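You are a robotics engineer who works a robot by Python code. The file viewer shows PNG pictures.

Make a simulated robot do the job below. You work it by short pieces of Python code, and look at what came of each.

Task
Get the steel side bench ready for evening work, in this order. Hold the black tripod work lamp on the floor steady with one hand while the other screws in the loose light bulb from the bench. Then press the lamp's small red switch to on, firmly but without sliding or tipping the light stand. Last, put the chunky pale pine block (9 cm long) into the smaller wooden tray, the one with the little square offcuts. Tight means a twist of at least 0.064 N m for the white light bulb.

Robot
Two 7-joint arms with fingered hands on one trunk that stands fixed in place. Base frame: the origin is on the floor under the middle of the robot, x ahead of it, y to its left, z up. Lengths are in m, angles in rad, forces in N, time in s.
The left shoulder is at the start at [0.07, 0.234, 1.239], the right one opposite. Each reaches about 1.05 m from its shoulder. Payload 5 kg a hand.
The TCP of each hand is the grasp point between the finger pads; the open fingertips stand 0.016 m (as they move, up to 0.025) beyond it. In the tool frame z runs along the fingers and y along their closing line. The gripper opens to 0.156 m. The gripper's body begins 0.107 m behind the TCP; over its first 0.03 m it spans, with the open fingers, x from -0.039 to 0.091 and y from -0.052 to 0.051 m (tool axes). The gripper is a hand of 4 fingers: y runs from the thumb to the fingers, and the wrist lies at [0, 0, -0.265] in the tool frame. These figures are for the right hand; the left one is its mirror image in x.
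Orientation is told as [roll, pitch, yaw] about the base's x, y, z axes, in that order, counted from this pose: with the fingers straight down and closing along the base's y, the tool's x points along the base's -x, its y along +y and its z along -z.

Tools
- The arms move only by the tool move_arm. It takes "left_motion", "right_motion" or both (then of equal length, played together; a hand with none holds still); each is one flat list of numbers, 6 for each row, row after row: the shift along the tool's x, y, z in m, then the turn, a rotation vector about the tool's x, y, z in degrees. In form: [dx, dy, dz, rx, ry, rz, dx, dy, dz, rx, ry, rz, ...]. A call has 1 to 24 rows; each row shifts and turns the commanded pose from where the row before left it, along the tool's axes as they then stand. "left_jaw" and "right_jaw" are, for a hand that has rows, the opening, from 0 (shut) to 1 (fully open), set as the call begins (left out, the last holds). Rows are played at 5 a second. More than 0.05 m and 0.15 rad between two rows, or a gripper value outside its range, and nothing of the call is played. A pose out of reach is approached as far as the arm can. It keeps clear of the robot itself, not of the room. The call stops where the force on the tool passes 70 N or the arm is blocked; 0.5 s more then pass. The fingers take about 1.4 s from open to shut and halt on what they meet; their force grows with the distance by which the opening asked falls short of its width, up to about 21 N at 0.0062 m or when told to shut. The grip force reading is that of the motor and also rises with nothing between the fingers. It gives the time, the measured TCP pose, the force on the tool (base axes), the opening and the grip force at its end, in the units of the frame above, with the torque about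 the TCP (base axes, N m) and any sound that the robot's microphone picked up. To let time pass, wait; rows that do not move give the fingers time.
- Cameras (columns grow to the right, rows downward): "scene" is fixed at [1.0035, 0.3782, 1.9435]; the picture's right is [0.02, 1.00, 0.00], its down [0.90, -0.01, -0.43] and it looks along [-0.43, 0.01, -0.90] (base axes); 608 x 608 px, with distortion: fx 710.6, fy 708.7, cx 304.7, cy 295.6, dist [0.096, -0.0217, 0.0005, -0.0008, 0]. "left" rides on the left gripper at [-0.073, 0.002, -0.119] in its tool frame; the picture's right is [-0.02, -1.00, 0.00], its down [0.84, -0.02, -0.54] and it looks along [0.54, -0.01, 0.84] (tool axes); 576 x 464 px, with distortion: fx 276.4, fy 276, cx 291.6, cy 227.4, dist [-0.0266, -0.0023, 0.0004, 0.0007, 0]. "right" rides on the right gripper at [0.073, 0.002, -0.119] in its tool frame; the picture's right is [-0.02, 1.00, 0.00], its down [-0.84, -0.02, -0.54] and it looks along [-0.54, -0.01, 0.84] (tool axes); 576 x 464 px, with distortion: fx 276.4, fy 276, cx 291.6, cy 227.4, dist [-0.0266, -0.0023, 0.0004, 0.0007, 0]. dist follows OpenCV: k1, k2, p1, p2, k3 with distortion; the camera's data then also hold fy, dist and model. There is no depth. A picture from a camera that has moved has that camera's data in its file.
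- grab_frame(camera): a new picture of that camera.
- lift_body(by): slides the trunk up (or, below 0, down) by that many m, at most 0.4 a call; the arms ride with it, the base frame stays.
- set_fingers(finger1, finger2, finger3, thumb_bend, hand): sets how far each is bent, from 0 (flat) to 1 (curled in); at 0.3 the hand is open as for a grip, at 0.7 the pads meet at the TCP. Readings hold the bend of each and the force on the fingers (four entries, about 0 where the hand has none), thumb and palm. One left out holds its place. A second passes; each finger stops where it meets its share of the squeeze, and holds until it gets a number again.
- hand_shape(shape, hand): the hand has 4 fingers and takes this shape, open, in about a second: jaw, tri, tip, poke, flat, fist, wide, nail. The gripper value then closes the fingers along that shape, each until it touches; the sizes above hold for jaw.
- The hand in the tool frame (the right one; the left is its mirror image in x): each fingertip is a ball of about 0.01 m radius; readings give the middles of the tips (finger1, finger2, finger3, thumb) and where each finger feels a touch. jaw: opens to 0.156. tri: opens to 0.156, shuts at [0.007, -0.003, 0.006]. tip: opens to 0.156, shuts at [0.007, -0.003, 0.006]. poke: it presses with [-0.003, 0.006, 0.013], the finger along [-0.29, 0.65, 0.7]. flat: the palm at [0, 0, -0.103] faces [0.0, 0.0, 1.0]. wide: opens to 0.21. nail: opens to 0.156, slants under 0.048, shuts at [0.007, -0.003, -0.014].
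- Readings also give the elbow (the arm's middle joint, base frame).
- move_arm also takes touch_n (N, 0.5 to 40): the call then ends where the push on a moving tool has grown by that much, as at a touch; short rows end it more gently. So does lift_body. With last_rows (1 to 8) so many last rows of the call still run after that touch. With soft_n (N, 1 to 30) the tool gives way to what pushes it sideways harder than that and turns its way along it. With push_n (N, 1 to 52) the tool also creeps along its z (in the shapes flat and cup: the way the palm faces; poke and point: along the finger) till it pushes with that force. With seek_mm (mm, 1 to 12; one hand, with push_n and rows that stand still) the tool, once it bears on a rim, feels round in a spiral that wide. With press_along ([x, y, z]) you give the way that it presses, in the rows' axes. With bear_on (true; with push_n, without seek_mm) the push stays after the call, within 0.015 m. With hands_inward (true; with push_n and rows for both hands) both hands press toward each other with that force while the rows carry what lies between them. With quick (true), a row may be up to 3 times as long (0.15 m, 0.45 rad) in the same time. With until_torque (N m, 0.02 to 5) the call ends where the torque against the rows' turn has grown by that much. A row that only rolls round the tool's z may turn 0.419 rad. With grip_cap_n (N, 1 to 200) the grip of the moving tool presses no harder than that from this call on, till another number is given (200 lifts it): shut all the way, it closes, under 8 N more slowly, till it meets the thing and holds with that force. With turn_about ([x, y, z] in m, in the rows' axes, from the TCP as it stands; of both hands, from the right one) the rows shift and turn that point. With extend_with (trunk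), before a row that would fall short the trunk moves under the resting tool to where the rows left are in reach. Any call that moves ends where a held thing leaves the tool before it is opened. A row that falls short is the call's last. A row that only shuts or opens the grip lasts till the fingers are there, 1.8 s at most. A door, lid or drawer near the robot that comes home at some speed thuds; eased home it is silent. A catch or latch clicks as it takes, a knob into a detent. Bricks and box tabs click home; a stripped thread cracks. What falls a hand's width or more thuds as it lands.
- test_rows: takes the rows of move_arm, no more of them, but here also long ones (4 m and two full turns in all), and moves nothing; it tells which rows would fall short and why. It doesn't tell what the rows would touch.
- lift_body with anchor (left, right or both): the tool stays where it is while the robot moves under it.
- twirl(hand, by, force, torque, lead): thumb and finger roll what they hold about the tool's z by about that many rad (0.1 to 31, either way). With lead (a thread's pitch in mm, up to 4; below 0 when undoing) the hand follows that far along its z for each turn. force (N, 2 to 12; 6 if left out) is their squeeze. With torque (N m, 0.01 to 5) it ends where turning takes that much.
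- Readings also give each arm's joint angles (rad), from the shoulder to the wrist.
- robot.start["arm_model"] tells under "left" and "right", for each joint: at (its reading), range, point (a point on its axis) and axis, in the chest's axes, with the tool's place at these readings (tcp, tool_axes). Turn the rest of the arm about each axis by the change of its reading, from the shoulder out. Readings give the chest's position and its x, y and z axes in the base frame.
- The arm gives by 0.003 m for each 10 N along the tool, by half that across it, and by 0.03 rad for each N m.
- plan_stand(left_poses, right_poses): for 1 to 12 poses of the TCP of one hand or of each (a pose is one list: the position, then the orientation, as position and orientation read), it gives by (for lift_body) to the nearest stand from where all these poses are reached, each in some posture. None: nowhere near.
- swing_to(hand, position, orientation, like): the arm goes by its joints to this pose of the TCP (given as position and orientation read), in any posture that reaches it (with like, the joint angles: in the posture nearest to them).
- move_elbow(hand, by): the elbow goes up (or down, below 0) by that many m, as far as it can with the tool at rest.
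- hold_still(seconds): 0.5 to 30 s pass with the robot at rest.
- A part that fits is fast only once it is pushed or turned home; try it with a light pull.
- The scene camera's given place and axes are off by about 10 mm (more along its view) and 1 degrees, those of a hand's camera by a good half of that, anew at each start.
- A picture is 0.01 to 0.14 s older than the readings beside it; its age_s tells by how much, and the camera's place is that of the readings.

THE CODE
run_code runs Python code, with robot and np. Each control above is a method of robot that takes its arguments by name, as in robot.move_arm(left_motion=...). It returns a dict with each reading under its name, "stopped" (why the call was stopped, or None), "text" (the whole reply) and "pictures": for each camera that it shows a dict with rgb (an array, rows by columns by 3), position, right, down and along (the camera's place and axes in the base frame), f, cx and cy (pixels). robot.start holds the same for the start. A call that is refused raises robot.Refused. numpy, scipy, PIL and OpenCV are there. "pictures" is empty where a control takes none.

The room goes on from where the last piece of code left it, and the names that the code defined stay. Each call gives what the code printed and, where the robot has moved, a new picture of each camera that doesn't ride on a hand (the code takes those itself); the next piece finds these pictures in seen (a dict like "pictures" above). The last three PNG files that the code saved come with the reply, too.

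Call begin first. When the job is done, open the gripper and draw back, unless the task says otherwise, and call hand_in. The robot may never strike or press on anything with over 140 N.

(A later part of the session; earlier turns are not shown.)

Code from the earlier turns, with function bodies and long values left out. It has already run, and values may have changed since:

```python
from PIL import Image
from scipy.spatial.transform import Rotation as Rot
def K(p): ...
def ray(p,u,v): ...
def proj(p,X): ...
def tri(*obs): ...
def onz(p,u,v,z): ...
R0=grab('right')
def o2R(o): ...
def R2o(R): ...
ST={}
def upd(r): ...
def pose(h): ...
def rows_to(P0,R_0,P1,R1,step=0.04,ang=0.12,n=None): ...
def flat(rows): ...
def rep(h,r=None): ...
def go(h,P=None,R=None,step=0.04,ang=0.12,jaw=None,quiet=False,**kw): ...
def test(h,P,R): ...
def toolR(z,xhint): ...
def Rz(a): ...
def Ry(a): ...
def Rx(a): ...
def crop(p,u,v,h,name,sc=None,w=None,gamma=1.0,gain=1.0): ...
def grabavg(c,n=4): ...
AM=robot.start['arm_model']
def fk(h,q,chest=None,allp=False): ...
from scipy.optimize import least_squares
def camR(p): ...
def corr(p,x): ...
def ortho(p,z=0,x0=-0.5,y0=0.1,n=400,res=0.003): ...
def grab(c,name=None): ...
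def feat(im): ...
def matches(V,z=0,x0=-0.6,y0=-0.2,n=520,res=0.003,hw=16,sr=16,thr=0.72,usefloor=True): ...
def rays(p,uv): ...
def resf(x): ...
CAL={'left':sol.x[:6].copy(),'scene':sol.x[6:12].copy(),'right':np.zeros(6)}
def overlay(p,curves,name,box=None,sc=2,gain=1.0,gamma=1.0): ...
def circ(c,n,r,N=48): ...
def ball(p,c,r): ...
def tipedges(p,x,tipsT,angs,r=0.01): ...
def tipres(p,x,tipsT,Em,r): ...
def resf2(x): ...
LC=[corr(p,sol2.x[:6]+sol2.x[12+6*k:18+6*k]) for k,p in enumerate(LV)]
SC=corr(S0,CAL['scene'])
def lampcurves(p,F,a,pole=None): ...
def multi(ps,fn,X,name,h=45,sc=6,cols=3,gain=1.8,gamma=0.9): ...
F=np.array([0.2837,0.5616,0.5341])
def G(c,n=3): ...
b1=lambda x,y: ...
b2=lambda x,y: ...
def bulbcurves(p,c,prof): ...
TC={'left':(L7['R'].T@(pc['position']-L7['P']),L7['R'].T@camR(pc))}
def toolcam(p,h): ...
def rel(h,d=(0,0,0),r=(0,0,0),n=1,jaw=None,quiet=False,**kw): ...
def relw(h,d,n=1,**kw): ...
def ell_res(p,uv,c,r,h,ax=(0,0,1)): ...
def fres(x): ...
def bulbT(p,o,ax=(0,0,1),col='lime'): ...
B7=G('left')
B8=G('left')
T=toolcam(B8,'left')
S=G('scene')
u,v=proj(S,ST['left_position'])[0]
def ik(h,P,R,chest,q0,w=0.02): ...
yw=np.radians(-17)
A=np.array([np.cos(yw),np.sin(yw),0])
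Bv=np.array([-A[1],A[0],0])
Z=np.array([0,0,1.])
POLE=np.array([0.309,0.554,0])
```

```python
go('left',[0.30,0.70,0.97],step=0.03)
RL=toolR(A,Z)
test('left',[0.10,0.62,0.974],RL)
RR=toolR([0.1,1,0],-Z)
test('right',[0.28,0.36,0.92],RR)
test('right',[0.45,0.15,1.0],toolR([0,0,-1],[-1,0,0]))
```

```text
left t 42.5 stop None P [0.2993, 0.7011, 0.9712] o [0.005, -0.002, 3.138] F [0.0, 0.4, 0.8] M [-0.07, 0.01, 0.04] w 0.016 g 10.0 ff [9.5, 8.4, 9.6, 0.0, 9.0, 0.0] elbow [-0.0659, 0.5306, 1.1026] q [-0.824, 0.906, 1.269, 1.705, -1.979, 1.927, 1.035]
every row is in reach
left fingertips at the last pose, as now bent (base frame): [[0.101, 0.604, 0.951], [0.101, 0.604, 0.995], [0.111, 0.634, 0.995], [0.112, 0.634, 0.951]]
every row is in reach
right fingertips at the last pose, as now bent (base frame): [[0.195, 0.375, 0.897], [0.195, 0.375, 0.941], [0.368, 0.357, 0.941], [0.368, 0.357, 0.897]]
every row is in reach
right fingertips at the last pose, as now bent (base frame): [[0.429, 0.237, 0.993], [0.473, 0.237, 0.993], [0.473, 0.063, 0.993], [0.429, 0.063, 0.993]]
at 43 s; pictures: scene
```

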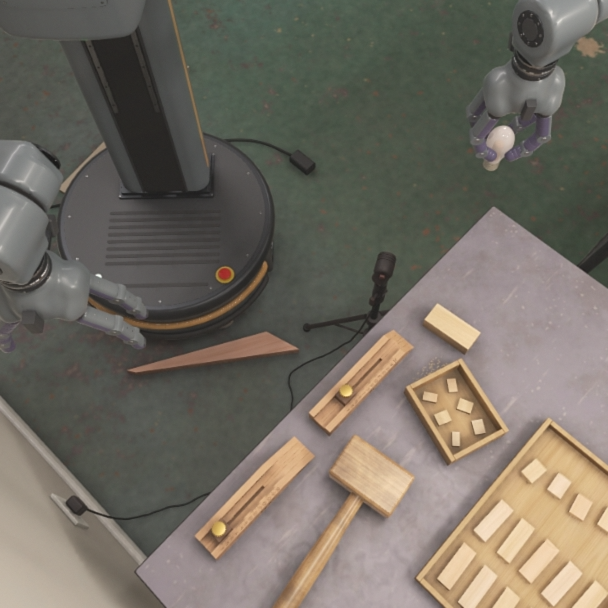

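```python
go('left',[0.13,0.61,0.974],RL,step=0.03)
from scipy.spatial.transform import Slerp
P0,R_0=pose('right');sl=Slerp([0,1],Rot.from_matrix([R_0,RR]));P1=np.array([0.28,0.36,0.92])
for f in (0.15,0.35,0.65,1):
    r=go('right',P0+(P1-P0)*f,sl(f).as_matrix())
    e=ST['right_elbow'];print('wall measure',e[0]-e[1])
    if r['stopped'] or e[0]-e[1]>0.73: break
R1=G('right');Image.fromarray(R1['rgb']).save('a.png')
```

```text
left t 45.8 stop None P [0.132, 0.6105, 0.9723] o [-2.637, 1.565, 0.211] F [0.1, 0.0, -0.3] M [0.02, 0.0, 0.01] w 0.016 g 9.8 ff [10.9, 10.1, 10.4, 0.0, 10.8, 0.0] elbow [-0.1395, 0.2626, 0.9558] q [-0.646, -0.012, 1.468, 1.585, -0.937, 1.778, -0.063]
right t 46.9 stop None P [0.58, 0.0999, 1.0159] o [0.156, -0.204, 0.153] F [-0.8, -0.5, -0.8] M [0.03, -0.01, 0.0] w 0.156 g 0.0 ff [0.1, 0.0, 0.0, 0.1, 0.0, 0.1] elbow [0.3929, -0.3403, 1.1489] q [1.264, 0.396, -1.244, 1.939, 1.215, -1.651, -0.3]
wall measure 0.7332000000000001
at 47 s; pictures: scene, a.png
```

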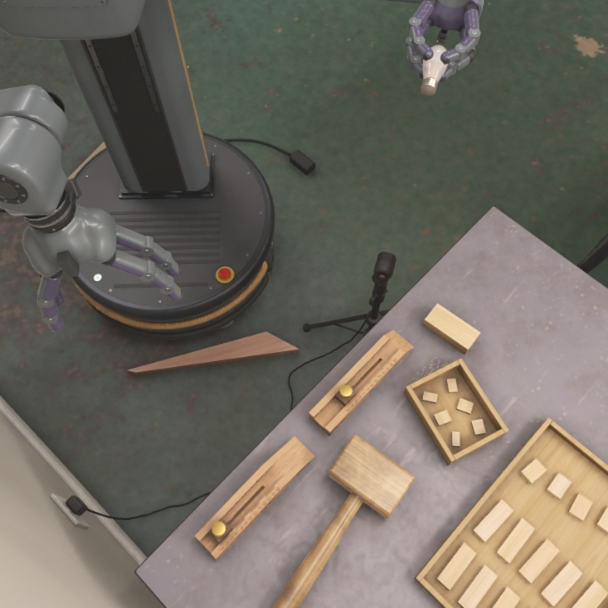

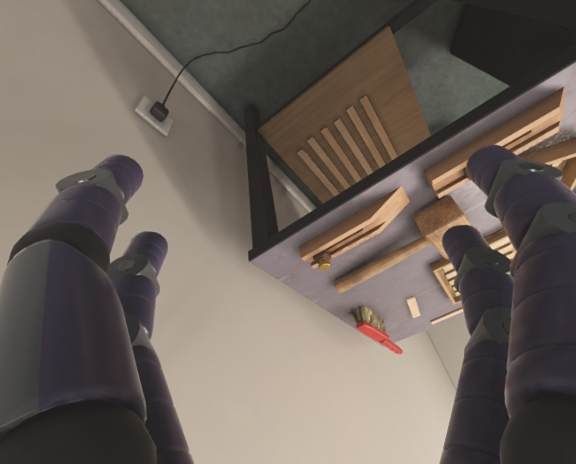

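```python
for X in (onz(SC,0,408,0.0),onz(SC,0,396,0.0),onz(SC,146,556,0.0),onz(LC[3],460,210,0.0),onz(LC[3],192,380,0.0),onz(LC[4],140,294,0),onz(LC[4],245,327,0)): print(X,X[0]-X[1])
print(tri((SC,76,506),(LC[3],445,306),(R0,236,146)))
upd(robot.move_elbow(hand='right',by=-0.12));rep('right')
```

```text
[ 0.4567 -0.4722  0.    ] 0.9288372968864826
[ 0.4224 -0.4776  0.    ] 0.899967682472698
[ 0.8553 -0.0433  0.    ] 0.8986140036849559
[1.0014 0.0701 0.    ] 0.9312902411903868
[-0.526  -1.4003  0.    ] 0.874314687896464
[ 0.6556 -0.2692  0.    ] 0.9248662195993818
[0.995  0.0591 0.    ] 0.935961533097023
(array([ 0.7835, -0.1013,  0.4182]), [0.0046, 0.003, 0.007])
right t 48.5 stop None P [0.5794, 0.1002, 1.0156] o [0.156, -0.202, 0.152] F [-0.3, -0.1, 0.6] M [0.01, -0.02, -0.01] w 0.156 g 0.0 ff [0.1, 0.0, 0.0, 0.1, 0.0, 0.1] elbow [0.3536, -0.2618, 1.0321] q [0.883, 0.15, -0.902, 1.904, 0.836, -1.97, -0.492]
at 49 s; pictures: scene
```

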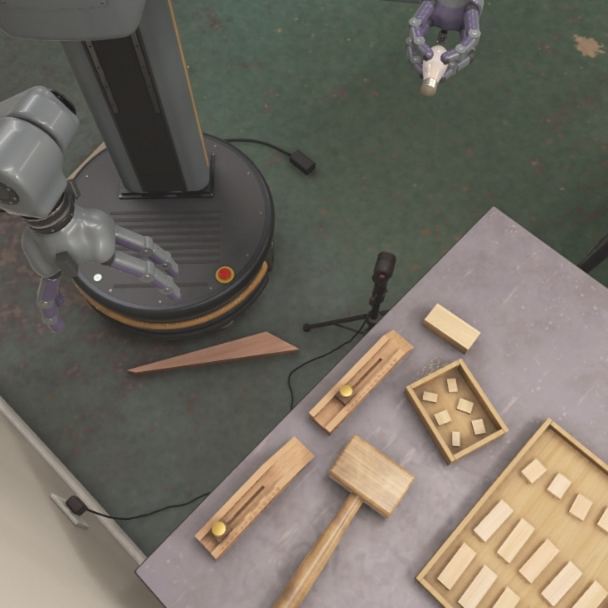

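```python
P0,R_0=pose('right');sl=Slerp([0,1],Rot.from_matrix([R_0,RR]));P1=np.array([0.29,0.38,0.92])
for f in (0.25,0.5,0.75,1):
    r=go('right',P0+(P1-P0)*f,sl(f).as_matrix())
    e=ST['right_elbow'];print('wall measure',e[0]-e[1])
    if r['stopped'] or e[0]-e[1]>0.73: break
R2=G('right');Image.fromarray(R2['rgb']).save('a.png')
```

```text
right t 49.8 stop None P [0.5087, 0.1699, 0.9933] o [0.338, -0.516, 0.337] F [0.5, -0.1, -0.4] M [-0.01, -0.03, 0.0] w 0.156 g 0.0 ff [0.0, 0.0, 0.0, 0.0, 0.0, 0.1] elbow [0.3199, -0.3206, 1.0069] q [0.782, 0.337, -1.124, 2.206, 0.665, -1.539, -0.527]
wall measure 0.6405000000000001
right t 51.3 stop None P [0.4365, 0.2419, 0.9679] o [0.48, -0.857, 0.479] F [0.1, 0.1, -0.6] M [-0.03, -0.03, 0.0] w 0.156 g 0.0 ff [0.0, 0.0, 0.0, 0.1, 0.1, 0.0] elbow [0.2664, -0.3467, 0.9684] q [0.611, 0.415, -1.346, 2.286, 0.262, -1.091, -0.63]
wall measure 0.6131
right t 52.7 stop None P [0.3603, 0.3104, 0.9459] o [0.623, -1.215, 0.61] F [-0.4, -0.3, 0.1] M [0.05, 0.02, -0.04] w 0.156 g 0.0 ff [0.1, 0.1, 0.0, 0.1, 0.1, 0.1] elbow [0.2141, -0.3481, 0.9379] q [0.44, 0.421, -1.489, 2.15, -0.12, -0.555, -0.742]
wall measure 0.5622
right t 54.0 stop None P [0.2917, 0.3786, 0.9166] o [-0.931, -1.563, 2.4] F [0.0, -0.1, 0.2] M [-0.02, 0.0, -0.02] w 0.156 g 0.1 ff [0.1, 0.0, 0.1, 0.0, 0.0, 0.0] elbow [0.1602, -0.2999, 0.9044] q [0.258, 0.279, -1.473, 1.829, -0.384, -0.012, -0.909]
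wall measure 0.4601
at 54 s; pictures: scene, a.png
```

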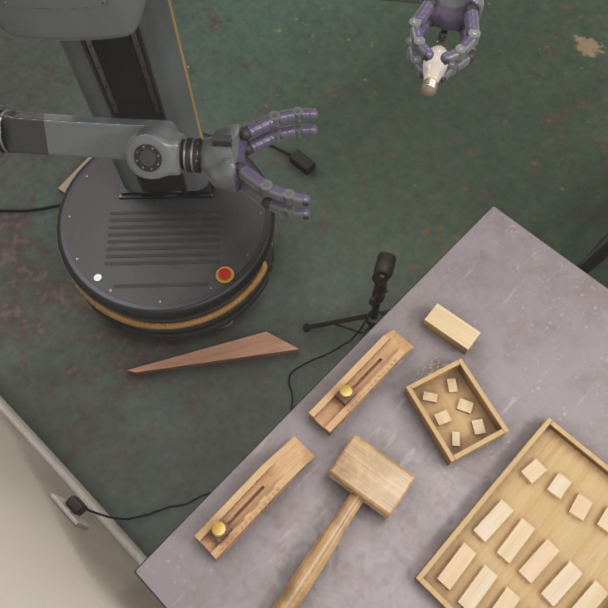

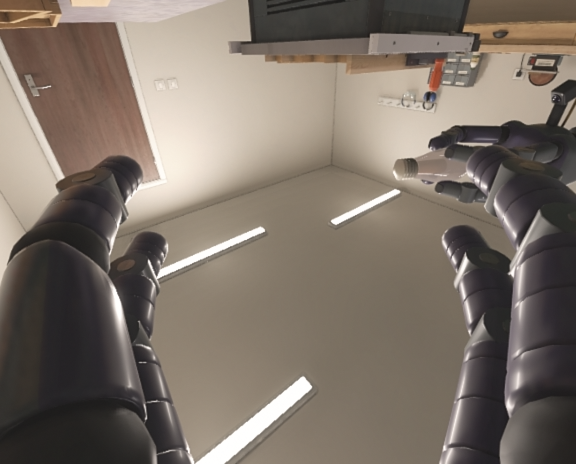

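```python
upd(robot.lift_body(by=-0.25));rep('right');rep('left');print(ST['chest position'])
R3=G('right');Image.fromarray(R3['rgb']).save('a.png')
if not ST['stopped']:
    upd(robot.lift_body(by=-0.19));rep('right');rep('left');print(ST['chest position'])
R4=G('right');overlay(R4,[],'b.png',sc=2)
L8=G('left');overlay(L8,[],'c.png',sc=2)
```

```text
right t 57.7 stop None P [0.2932, 0.3792, 0.668] o [-0.723, -1.565, 2.191] F [0.5, 0.0, 0.4] M [0.01, -0.02, 0.02] w 0.156 g 0.0 ff [0.0, 0.0, 0.1, 0.0, 0.0, 0.1] elbow [0.1587, -0.301, 0.6569] q [0.253, 0.279, -1.477, 1.854, -0.216, -0.035, -1.079]
left t 57.7 stop None P [0.1333, 0.6098, 0.7234] o [-2.611, 1.568, 0.24] F [-0.9, 1.2, -0.9] M [-0.03, -0.01, 0.02] w 0.0158 g 10.1 ff [11.6, 9.9, 11.3, 0.0, 10.8, 0.0] elbow [-0.1409, 0.2606, 0.7087] q [-0.653, -0.012, 1.457, 1.583, -0.934, 1.773, -0.072]
[0.0001, 0.0006, 0.9923]
right t 60.6 stop None P [0.2928, 0.3785, 0.4774] o [-0.643, -1.564, 2.108] F [-0.2, -0.5, -0.2] M [-0.01, -0.01, -0.02] w 0.156 g 0.1 ff [0.0, 0.0, 0.0, 0.0, 0.0, 0.0] elbow [0.1587, -0.3001, 0.4686] q [0.25, 0.279, -1.475, 1.861, -0.166, -0.044, -1.133]
left t 60.6 stop None P [0.1317, 0.6115, 0.5331] o [-2.567, 1.567, 0.281] F [-0.8, 0.4, -0.3] M [0.01, 0.02, -0.02] w 0.0156 g 10.4 ff [11.8, 10.3, 11.4, 0.0, 10.9, 0.0] elbow [-0.1439, 0.2606, 0.5203] q [-0.654, -0.01, 1.456, 1.581, -0.932, 1.773, -0.073]
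[0.0, 0.0001, 0.8024]
at 61 s; pictures: scene, a.png, b.png, c.png
```

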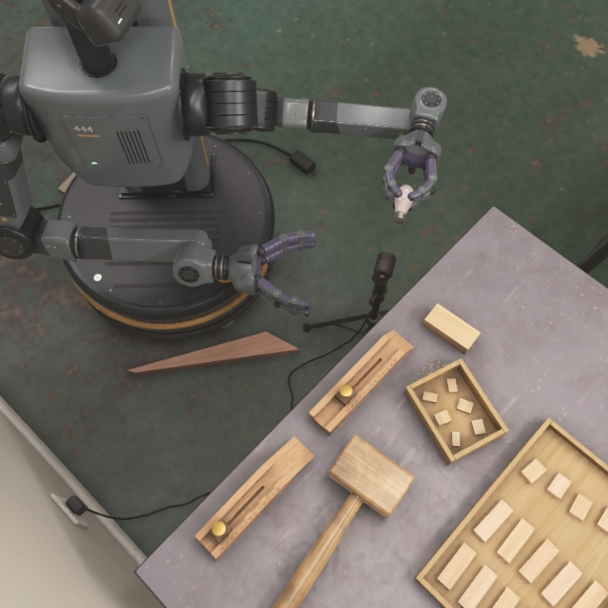

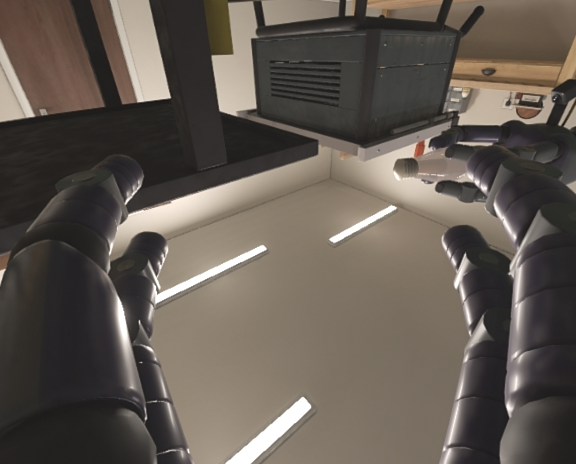

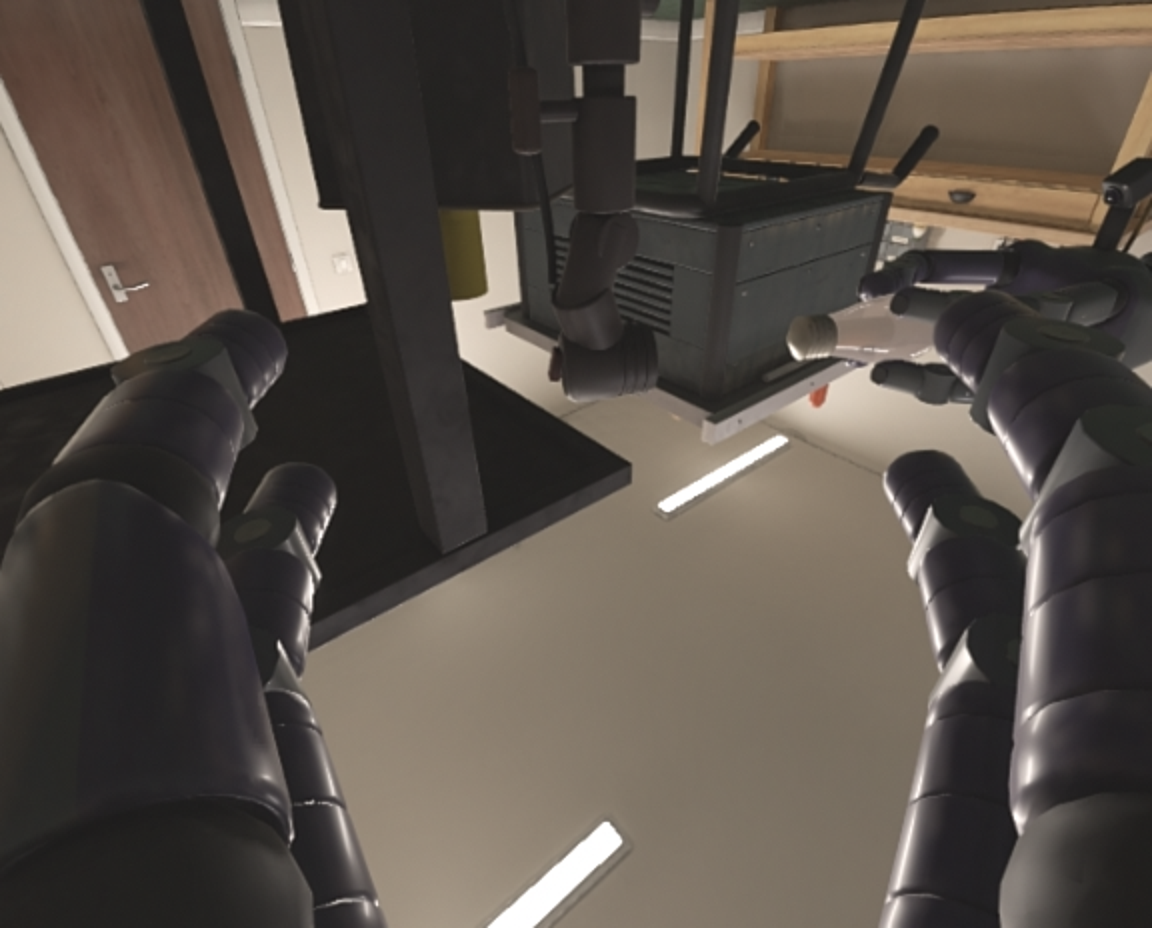

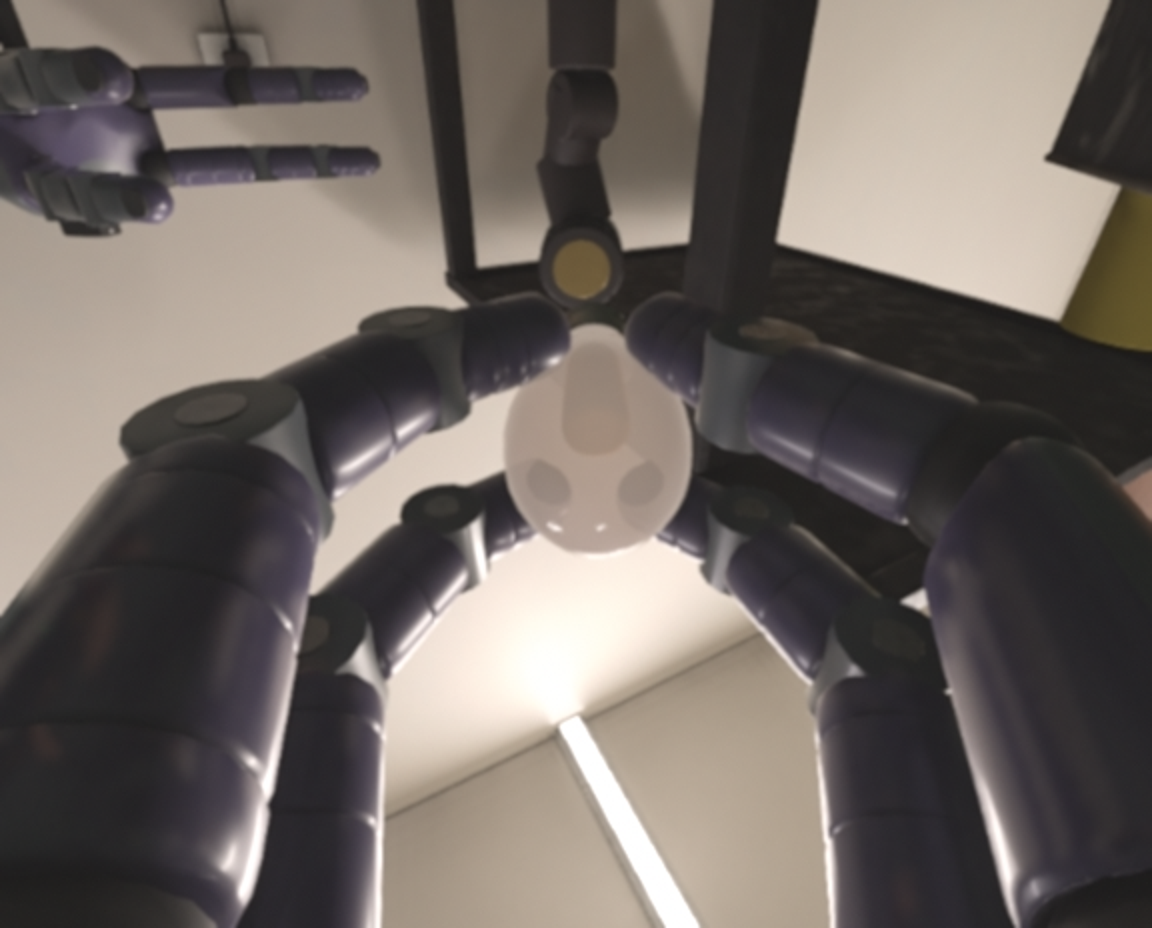

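```python
crop(R4,295,105,105,'a.png',gain=2.5,gamma=0.8,w=70,sc=5)
tipsR=np.array([[0.022,-0.0875,0.006],[-0.022,-0.0875,0.006],[-0.022,0.0875,0.006],[0.022,0.0875,0.006]])
print(ST['right_fingertips'])
p=R2['raw']
overlay(p,[(ball(p,p['P']+p['R']@t,0.01),'red') for t in tipsR],'b.png',box=(60,130,530,290),sc=3,gain=1.5)
crop(R4,440,170,45,'c.png',gain=1.5,w=70)
```

```text
a.png origin 225 0 scale 5
[[0.0218, 0.0873, 0.0059], [-0.0222, 0.0866, 0.0059], [-0.0218, -0.087, 0.0065], [0.0217, -0.0868, 0.0061]]
c.png origin 370 125 scale 6
at 61 s; pictures: a.png, b.png, c.png
```

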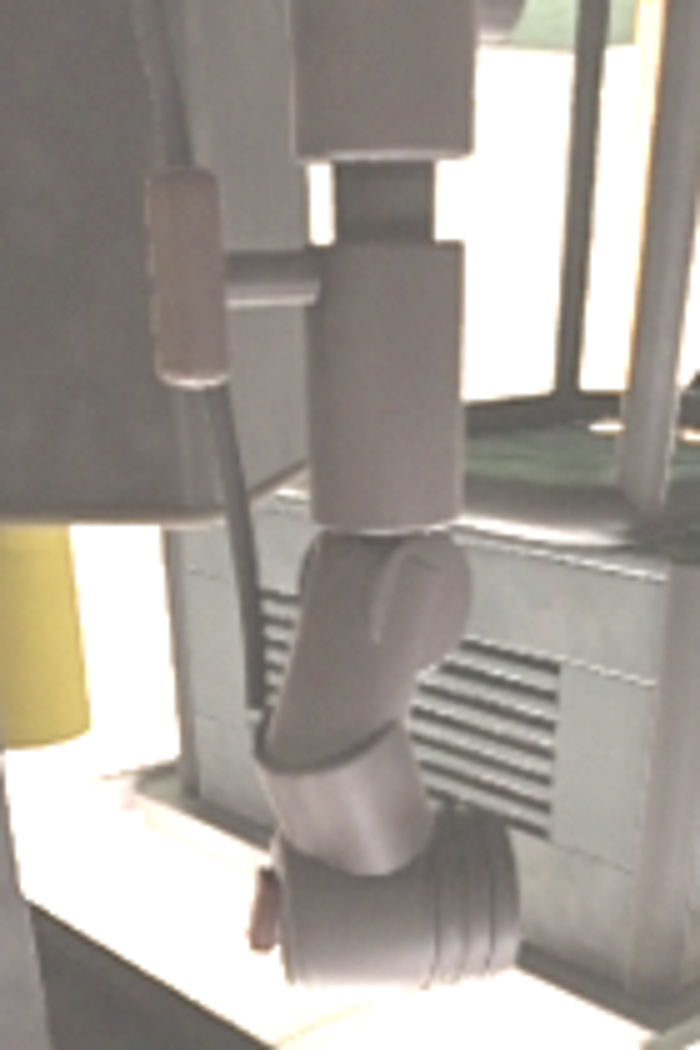

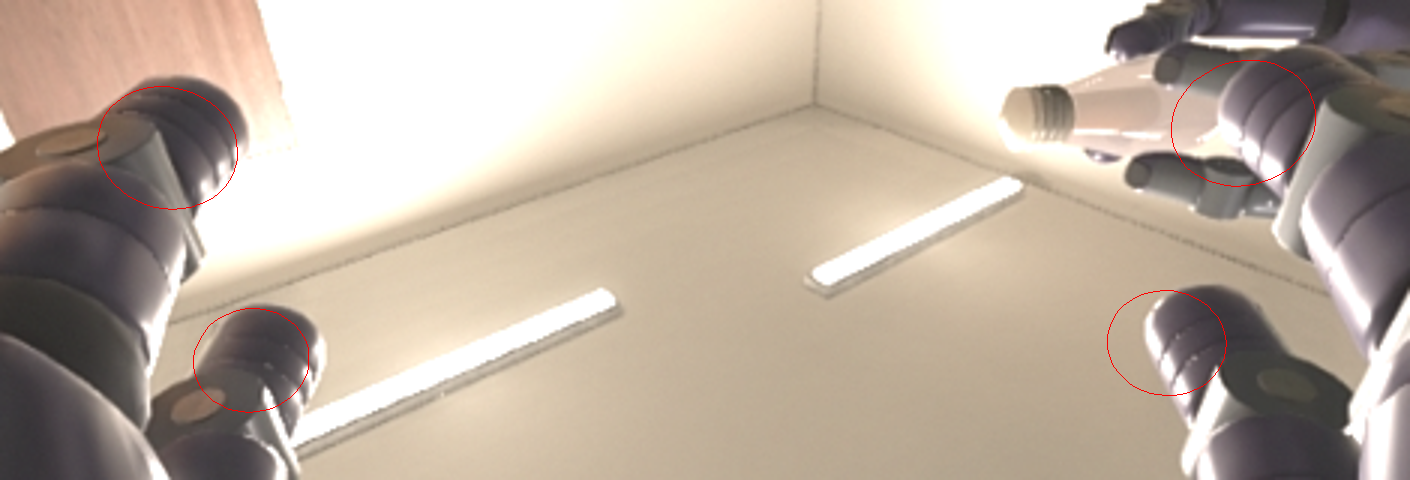

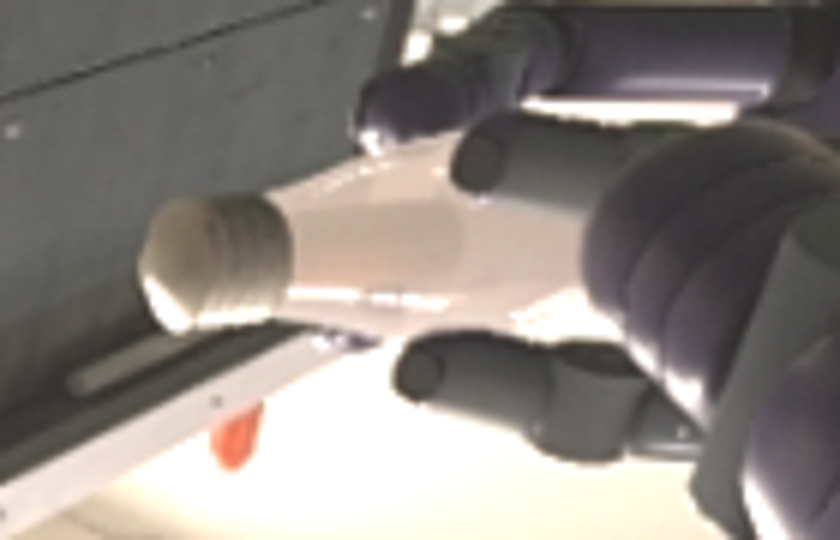

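```python
ER=[(0,175,75),(0,210,82),(0,238,103),(0,248,130),(0,242,160),(1,265,303),(1,297,310),(1,318,332),(1,326,360),(3,1300,44),(3,1265,52),(3,1235,72),(3,1218,105),(3,1219,130),(2,1210,285),(2,1178,291),(2,1153,310),(2,1144,335)]
ER=np.array(ER,float);ER[:,1:]=ER[:,1:]/3-.5+[60,130]
r4=lambda x,y:(225+x/5-.5,y/5-.5)
known=[(R4['raw'],r4(192,378),[0.3404,0.5328,0.4235],1.0),(R4['raw'],r4(262,935),[0.3374,0.5459,0.5402],1.5),(R4['raw'],(315.5,231),[0.300,0.7393,0.755],3),(R0,(236,146),[0.7835,-0.1013,0.418],3)]
def rr(x):
    o=[tipres(R2['raw'],x,tipsR,ER,0.01)/0.0005,x[:3]/0.006,x[3:]/0.01]
    for p,uv,X,s in known: o.append((proj(corr(p,x),X)[0]-uv)/s)
    return np.concatenate(o)
sr=least_squares(rr,np.zeros(6),x_scale=0.01,loss='soft_l1');print(sr.x,sr.fun.round(1))
CAL['right']=sr.x.copy()
pc=corr(R2['raw'],sr.x);TC['right']=(R2['R'].T@(pc['position']-R2['P']),R2['R'].T@camR(pc));print(TC['right'])
R4c=corr(R4['raw'],sr.x)
def onplane(p,u,v,X0,n):
    o,d=ray(p,u,v);n=np.array(n,float);return o+d*((np.array(X0)-o)@n)/(d@n)
for nm,x,y in [('lowsleeve top L',298,160),('R',474,158),('thin L',335,200),('thin R',435,200),('sleeve bot L',308,245),('R',465,243),('sleeve top L',314,527),('R',463,527),('pivot R',472,595),('pivot L',300,595),('cable top',258,710),('cable',215,400),('cable',175,150),('brk',258,750),('brk',410,715),('back',285,900),('front',520,890)]:
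    X=onplane(R4c,*r4(x,y),POLE,Bv);print(nm,X,'along',round((X-POLE)@A,4))
print(tri((R4c,*r4(387,400)),(L8,291,15)))
```

```text
[-0.0017  0.0007  0.0044 -0.0024 -0.0172 -0.0016] [-0.2  0.2  0.4 -0.6 -1.9 -0.2 -0.  -0.3  0.8 -0.  -0.1  0.1 -0.2 -0.4
  0.1  0.   0.4  0.4 -0.3  0.1  0.7 -0.2 -1.7 -0.2 -1.5 -1.9 -1.2  0.8
 -0.5  3.7  1.5  0.4]
(array([ 0.0704, -0.001 , -0.1169]), array([[-0.0328, -0.8366, -0.5468],
       [ 0.9993, -0.0184, -0.0315],
       [ 0.0163, -0.5475,  0.8367]]))
lowsleeve top L [0.3214 0.5502 0.3926] along 0.0129
R [0.2911 0.5595 0.3929] along -0.0187
thin L [0.3153 0.5521 0.3987] along 0.0066
thin R [0.2979 0.5574 0.3991] along -0.0116
sleeve bot L [0.3201 0.5506 0.4054] along 0.0117
R [0.2925 0.5591 0.4059] along -0.0173
sleeve top L [0.3208 0.5504 0.4528] along 0.0123
R [0.2919 0.5592 0.4545] along -0.0178
pivot R [0.2899 0.5599 0.4676] along -0.02
pivot L [0.3239 0.5494 0.4654] along 0.0156
cable top [0.3333 0.5466 0.4877] along 0.0254
cable [0.3378 0.5452 0.4296] along 0.0301
cable [0.3417 0.544  0.3907] along 0.0342
brk [0.3338 0.5464 0.4961] along 0.0259
brk [0.3023 0.556  0.4913] along -0.007
back [0.3299 0.5476 0.5306] along 0.0218
front [0.2774 0.5637 0.5338] along -0.0331
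(array([0.307 , 0.5554, 0.4355]), [0.0044, 0.0044])
at 61 s; pictures: none, as the robot has not moved
```

```python
def G(c,n=3):
    ps=[grab(c) for i in range(n)]
    p=dict(ps[-1]);p['rgb']=np.mean([q['rgb'].astype(float) for q in ps],0).round().astype('uint8')
    q=corr(p,CAL[c]);q['raw']=p;q['LP'],q['LR']=pose('left');return q
PL,RLm=pose('left')
for nm,x,y in [('tip',143,262),('thread end top',200,195),('thread end bot',185,330),('cap/glass top',272,195),('cap/glass bot',272,322),('fil top',462,240)]:
    X=onplane(R4c,370+x/6-.5,125+y/6-.5,PL,RLm[:,1]);print(nm,X,RLm.T@(X-PL))
F8=onplane(L8,582/2-.5,268/2-.5,F,A);print('socket by L8',F8, tri((L8,582/2-.5,268/2-.5),(LC[5],212+440/5-.5,181+350/5-.5),(LC[6],203+560/5-.5,126+446/5-.5)))
go('left',F-A*0.115,RL,step=0.02)
R5=G('right');L9=G('left')
u,v=proj(R5,F-A*0.04)[0];crop(R5,u,v,50,'a.png',gain=1.5,w=100,sc=6)
T=toolcam(L9,'left');overlay(L9,lampcurves(L9,F,A)[:2],'b.png',box=(220,90,370,290),sc=5,gain=1.5)
```

```text
tip [0.1999 0.5909 0.5313] [-0.002  -0.      0.0712]
thread end top [0.1905 0.5938 0.5182] [-0.0151  0.      0.0614]
thread end bot [0.1882 0.5944 0.5472] [0.0139 0.     0.0591]
cap/glass top [0.1753 0.5983 0.5195] [-0.0137  0.      0.0455]
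cap/glass bot [0.1693 0.6001 0.5473] [0.0141 0.     0.0394]
fil top [0.131  0.6117 0.5328] [-0.0003  0.     -0.0007]
socket by L8 [0.2838 0.5621 0.5344] (array([0.2836, 0.5617, 0.5343]), [0.0004, 0.0006, 0.0009])
left t 62.4 stop None P [0.1747, 0.5957, 0.5334] o [0.124, 1.568, 2.965] F [0.6, -0.1, 0.2] M [-0.03, 0.0, -0.03] w 0.0157 g 9.9 ff [11.9, 10.3, 11.5, 0.0, 10.9, 0.1] elbow [-0.1303, 0.2526, 0.5133] q [-0.623, -0.038, 1.407, 1.669, -0.97, 1.702, -0.047]
a.png origin 255 125 scale 6
at 62 s; pictures: scene, a.png, b.png
```

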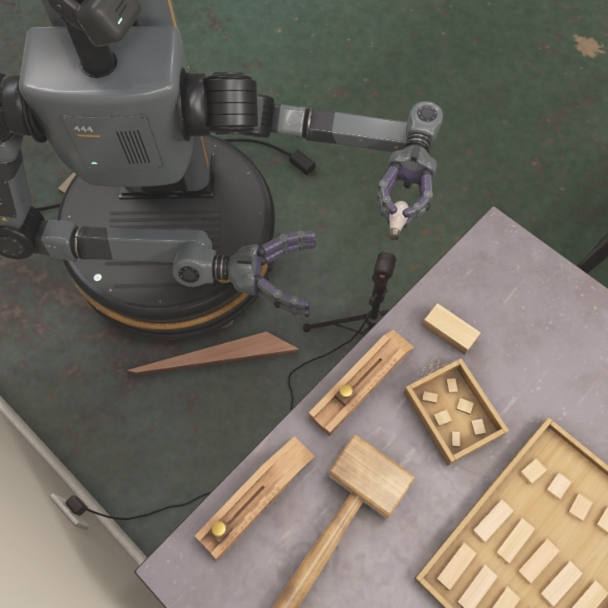

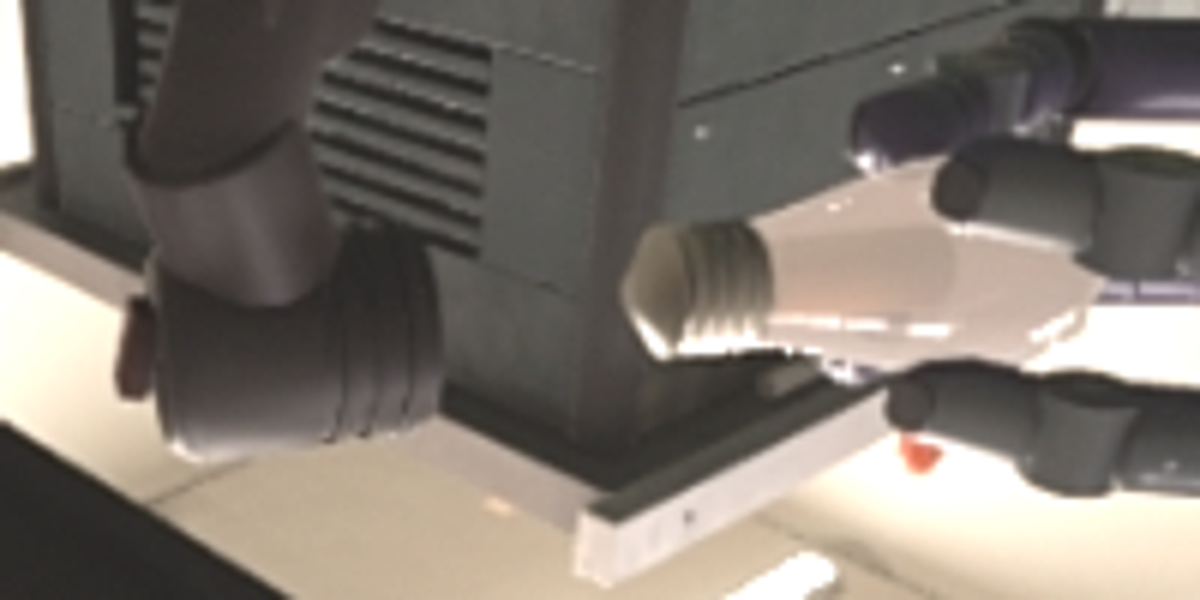

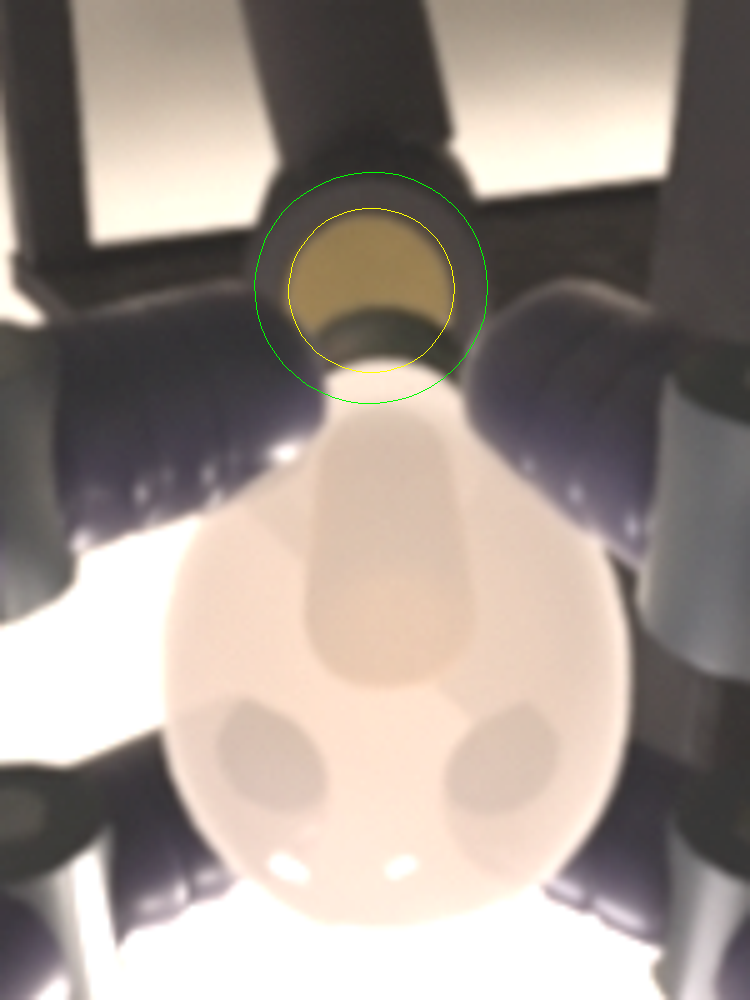

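```python
def roll(h,deg,per=20,**kw):
    n=int(np.ceil(abs(deg)/per));return rel(h,r=(0,0,deg),n=n,**kw)
RV=[R5];LVs=[L9]
roll('left',-80);RV.append(G('right'));LVs.append(G('left'))
roll('left',-80);RV.append(G('right'));LVs.append(G('left'))
def capcurves(p):
    o,ax=p['LP'],p['LR'][:,2]
    return [(proj(p,[o-ax*0.03,o+ax*0.12]),'red'),(proj(p,circ(o+ax*0.061,ax,0.013)),'lime'),(proj(p,circ(o+ax*0.043,ax,0.013)),'lime'),(proj(p,circ(F,A,0.019)),'cyan'),(proj(p,[F,F+A*0.06]),'cyan')]
ims=[np.array(overlay(p,capcurves(p),None,box=(255,140,455,210),sc=6,gain=1.5)) for p in RV]
Image.fromarray(np.vstack(ims)).save('a.png')
ims=[np.array(overlay(p,lampcurves(p,F,A)[:2],None,box=(250,110,340,200),sc=6,gain=1.5)) for p in LVs]
Image.fromarray(np.hstack(ims)).save('b.png')
```

```text
left t 63.7 stop None P [0.1734, 0.5955, 0.5325] o [1.567, 0.177, -1.873] F [-0.4, 0.5, 0.0] M [0.05, 0.0, 0.0] w 0.0162 g 10.3 ff [11.9, 10.5, 11.9, 0.1, 11.0, 0.0] elbow [-0.1867, 0.2609, 0.5631] q [-0.864, -0.003, 1.223, 1.695, -0.759, 1.55, 1.216]
left t 65.2 stop None P [0.1738, 0.5949, 0.5324] o [1.556, -1.22, -1.858] F [-0.6, -0.1, -0.2] M [-0.02, 0.03, -0.01] w 0.0162 g 10.0 ff [12.0, 10.3, 12.1, 0.1, 10.7, 0.0] elbow [-0.2251, 0.2826, 0.6177] q [-1.051, 0.052, 1.087, 1.721, -0.578, 1.445, 2.48]
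at 65 s; pictures: scene, a.png, b.png
```

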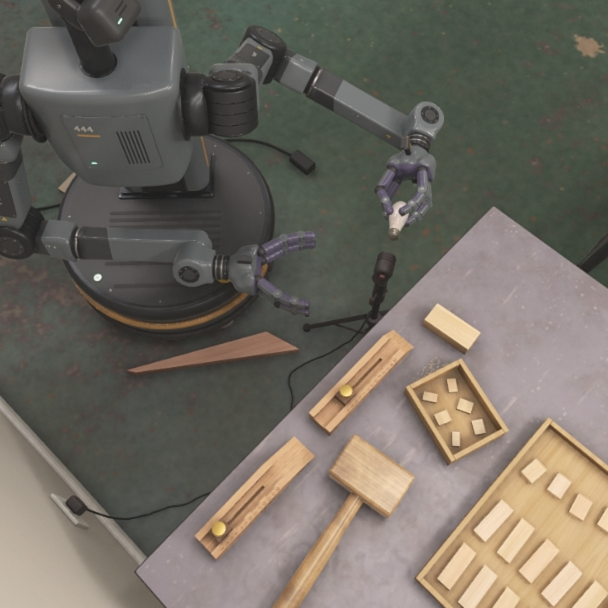

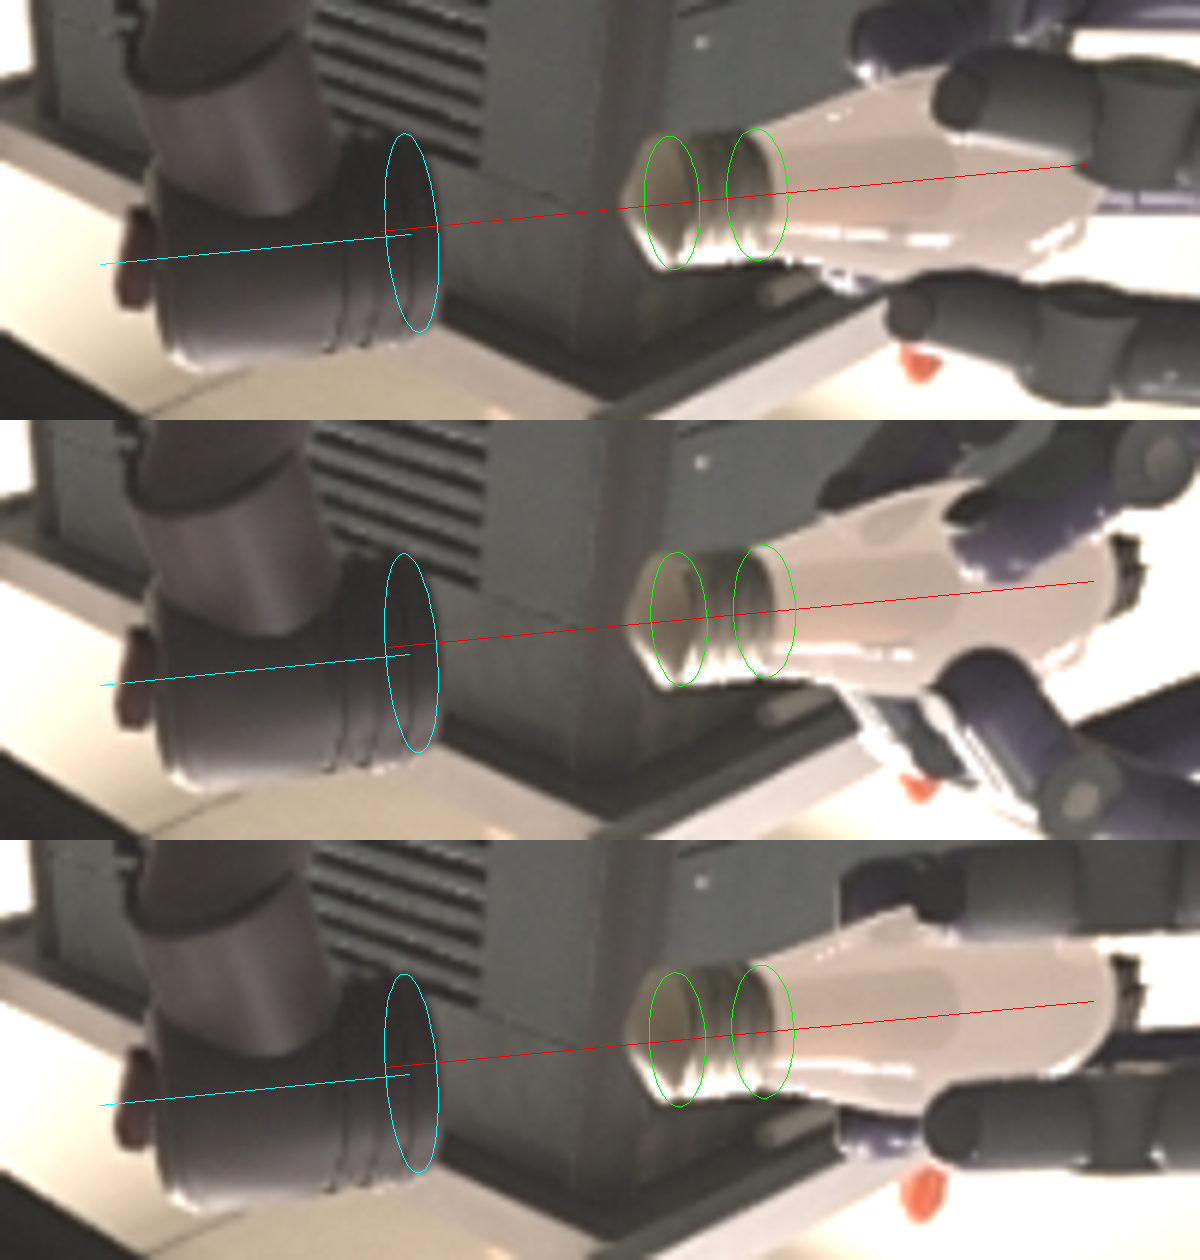

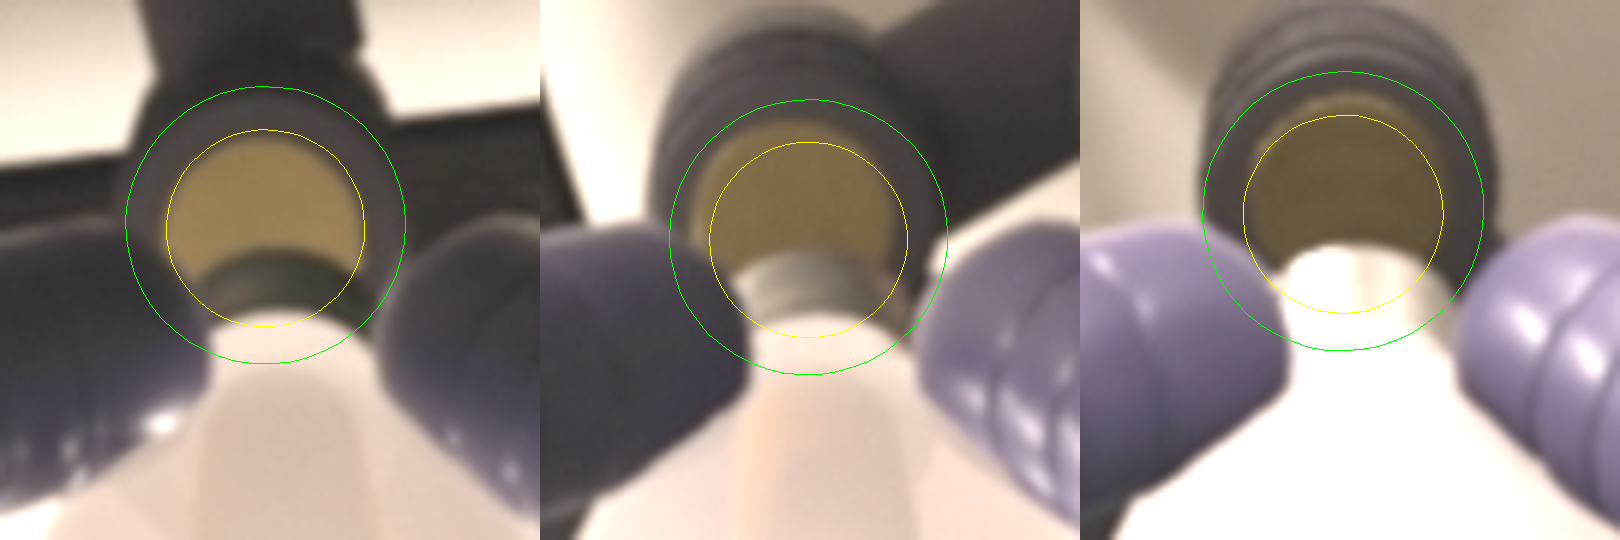

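```python
rel('left',[0,0,-0.03],n=2)
roll('left',60)
upd(robot.lift_body(by=-0.06,anchor='left'));rep('left');rep('right');print(ST['chest position'])
POLE=np.array([0.3075,0.555,0])
az=np.radians(118);AP=np.array([np.cos(az),np.sin(az),0]);RG=toolR(AP,-Z)
test('right',POLE+Z*0.4215-AP*0.13,RG)
test('right',POLE+Z*0.4215-AP*0.006,RG)
print('cable',[tri((R4c,*r4(x,y)),o) for (x,y),o in (((258,710),(LC[7],200+390/5-.5,133+395/5-.5)),((215,400),(LC[7],200+378/5-.5,133+335/5-.5)))])
```

```text
left t 66.1 stop None P [0.1445, 0.6044, 0.532] o [1.557, -1.218, -1.853] F [-0.7, -0.1, 0.7] M [0.04, 0.0, -0.01] w 0.0162 g 11.0 ff [12.2, 10.3, 12.1, 0.0, 10.7, 0.0] elbow [-0.2075, 0.2719, 0.5892] q [-0.955, 0.023, 1.197, 1.649, -0.668, 1.564, 2.545]
left t 67.2 stop None P [0.1452, 0.6035, 0.5325] o [1.567, -0.17, -1.868] F [0.6, 0.2, -0.6] M [-0.01, 0.03, -0.04] w 0.0162 g 10.1 ff [12.2, 10.3, 12.1, 0.0, 10.8, 0.0] elbow [-0.1684, 0.2602, 0.5402] q [-0.756, -0.017, 1.353, 1.627, -0.852, 1.681, 1.618]
left t 68.9 stop None P [0.1453, 0.6033, 0.533] o [1.567, -0.175, -1.869] F [0.2, -0.2, -0.8] M [0.01, -0.02, 0.04] w 0.0162 g 10.0 ff [12.1, 10.3, 12.1, 0.0, 10.8, 0.0] elbow [-0.1737, 0.2638, 0.488] q [-0.787, -0.009, 1.417, 1.73, -0.801, 1.655, 1.744]
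right t 68.9 stop None P [0.2921, 0.3785, 0.417] o [-0.625, -1.565, 2.092] F [0.0, -0.5, 0.2] M [0.01, 0.01, 0.01] w 0.156 g 0.0 ff [0.0, 0.0, 0.0, 0.0, 0.0, 0.1] elbow [0.157, -0.2972, 0.4065] q [0.248, 0.279, -1.475, 1.862, -0.143, -0.044, -1.157]
[-0.0003, -0.001, 0.7441]
every row is in reach
right fingertips at the last pose, as now bent (base frame): [[0.289, 0.405, 0.4], [0.289, 0.405, 0.444], [0.443, 0.487, 0.444], [0.443, 0.487, 0.4]]
right hand would fall short: row 3 (row 3: the arm would meet the robot's body; short by 0.007 m and 0.017 rad; the last pose is in reach with the trunk moved by -0.05 m; with extend_with the robot looks for a place from which the rows are in reach)
right fingertips at the last pose, as now bent (base frame): [[0.231, 0.514, 0.4], [0.231, 0.514, 0.444], [0.384, 0.596, 0.444], [0.384, 0.596, 0.4]]
cable [(array([0.3299, 0.5344, 0.484 ]), [0.0012, 0.0012]), (array([0.3376, 0.5425, 0.4294]), [0.0003, 0.0003])]
at 69 s; pictures: scene
```

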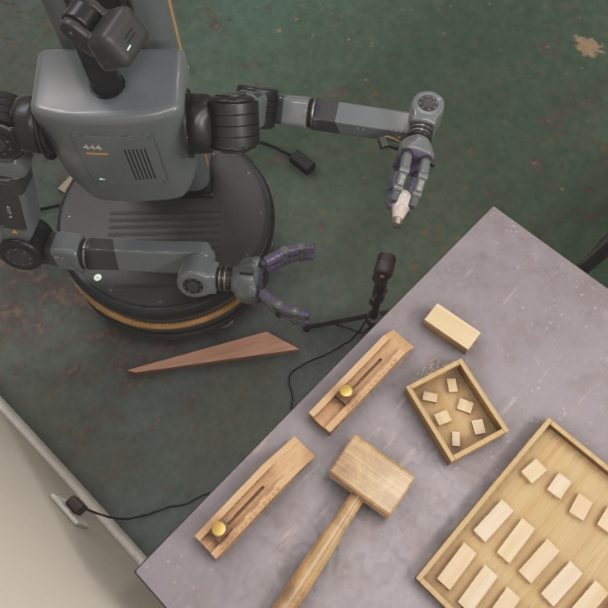

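```python
upd(robot.lift_body(by=-0.065,anchor='both'));rep('left');rep('right');print(ST['chest position'])
go('right',POLE+Z*0.4215-AP*0.13,RG,step=0.03,jaw=0.7)
test('right',POLE+Z*0.4215+AP*0.005,RG)
R6=G('right')
def polecurves(p):
    return [(proj(p,circ(POLE+Z*z,Z,r)),'lime') for z,r in ((0.35,0.016),(0.393,0.016),(0.405,0.0148),(0.454,0.0148))]+lampcurves(p,F,A)
overlay(R6,polecurves(R6),'a.png',box=(190,0,400,260),sc=4,gain=2,gamma=0.85)
```

```text
left t 70.6 stop None P [0.1455, 0.6033, 0.5326] o [1.567, -0.175, -1.869] F [-0.3, 0.1, -1.0] M [0.0, -0.04, -0.01] w 0.0162 g 10.5 ff [12.2, 10.3, 12.1, 0.1, 10.8, 0.0] elbow [-0.186, 0.2734, 0.4424] q [-0.827, 0.019, 1.489, 1.813, -0.737, 1.62, 1.862]
right t 70.6 stop None P [0.2913, 0.3791, 0.4181] o [-0.628, -1.565, 2.094] F [0.5, 0.1, 0.2] M [0.0, 0.01, 0.01] w 0.156 g 0.0 ff [0.0, 0.1, 0.0, 0.0, 0.1, 0.0] elbow [0.1887, -0.3011, 0.3527] q [0.344, 0.284, -1.503, 1.988, -0.175, -0.175, -1.04]
[-0.0002, -0.0008, 0.6785]
right t 72.2 stop None P [0.3713, 0.4383, 0.4211] o [-2.748, -1.564, -1.474] F [1.0, -0.8, 1.0] M [0.01, 0.01, -0.01] w 0.1091 g 0.0 ff [0.0, 0.0, 0.0, 0.0, 0.1, 0.1] elbow [0.3883, -0.1946, 0.5287] q [1.171, -0.016, -1.887, 1.321, 0.169, 0.696, -0.625]
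every row is in reach
right fingertips at the last pose, as now bent (base frame): [[0.243, 0.537, 0.399], [0.243, 0.537, 0.443], [0.356, 0.597, 0.443], [0.357, 0.598, 0.399]]
at 72 s; pictures: scene, a.png
```

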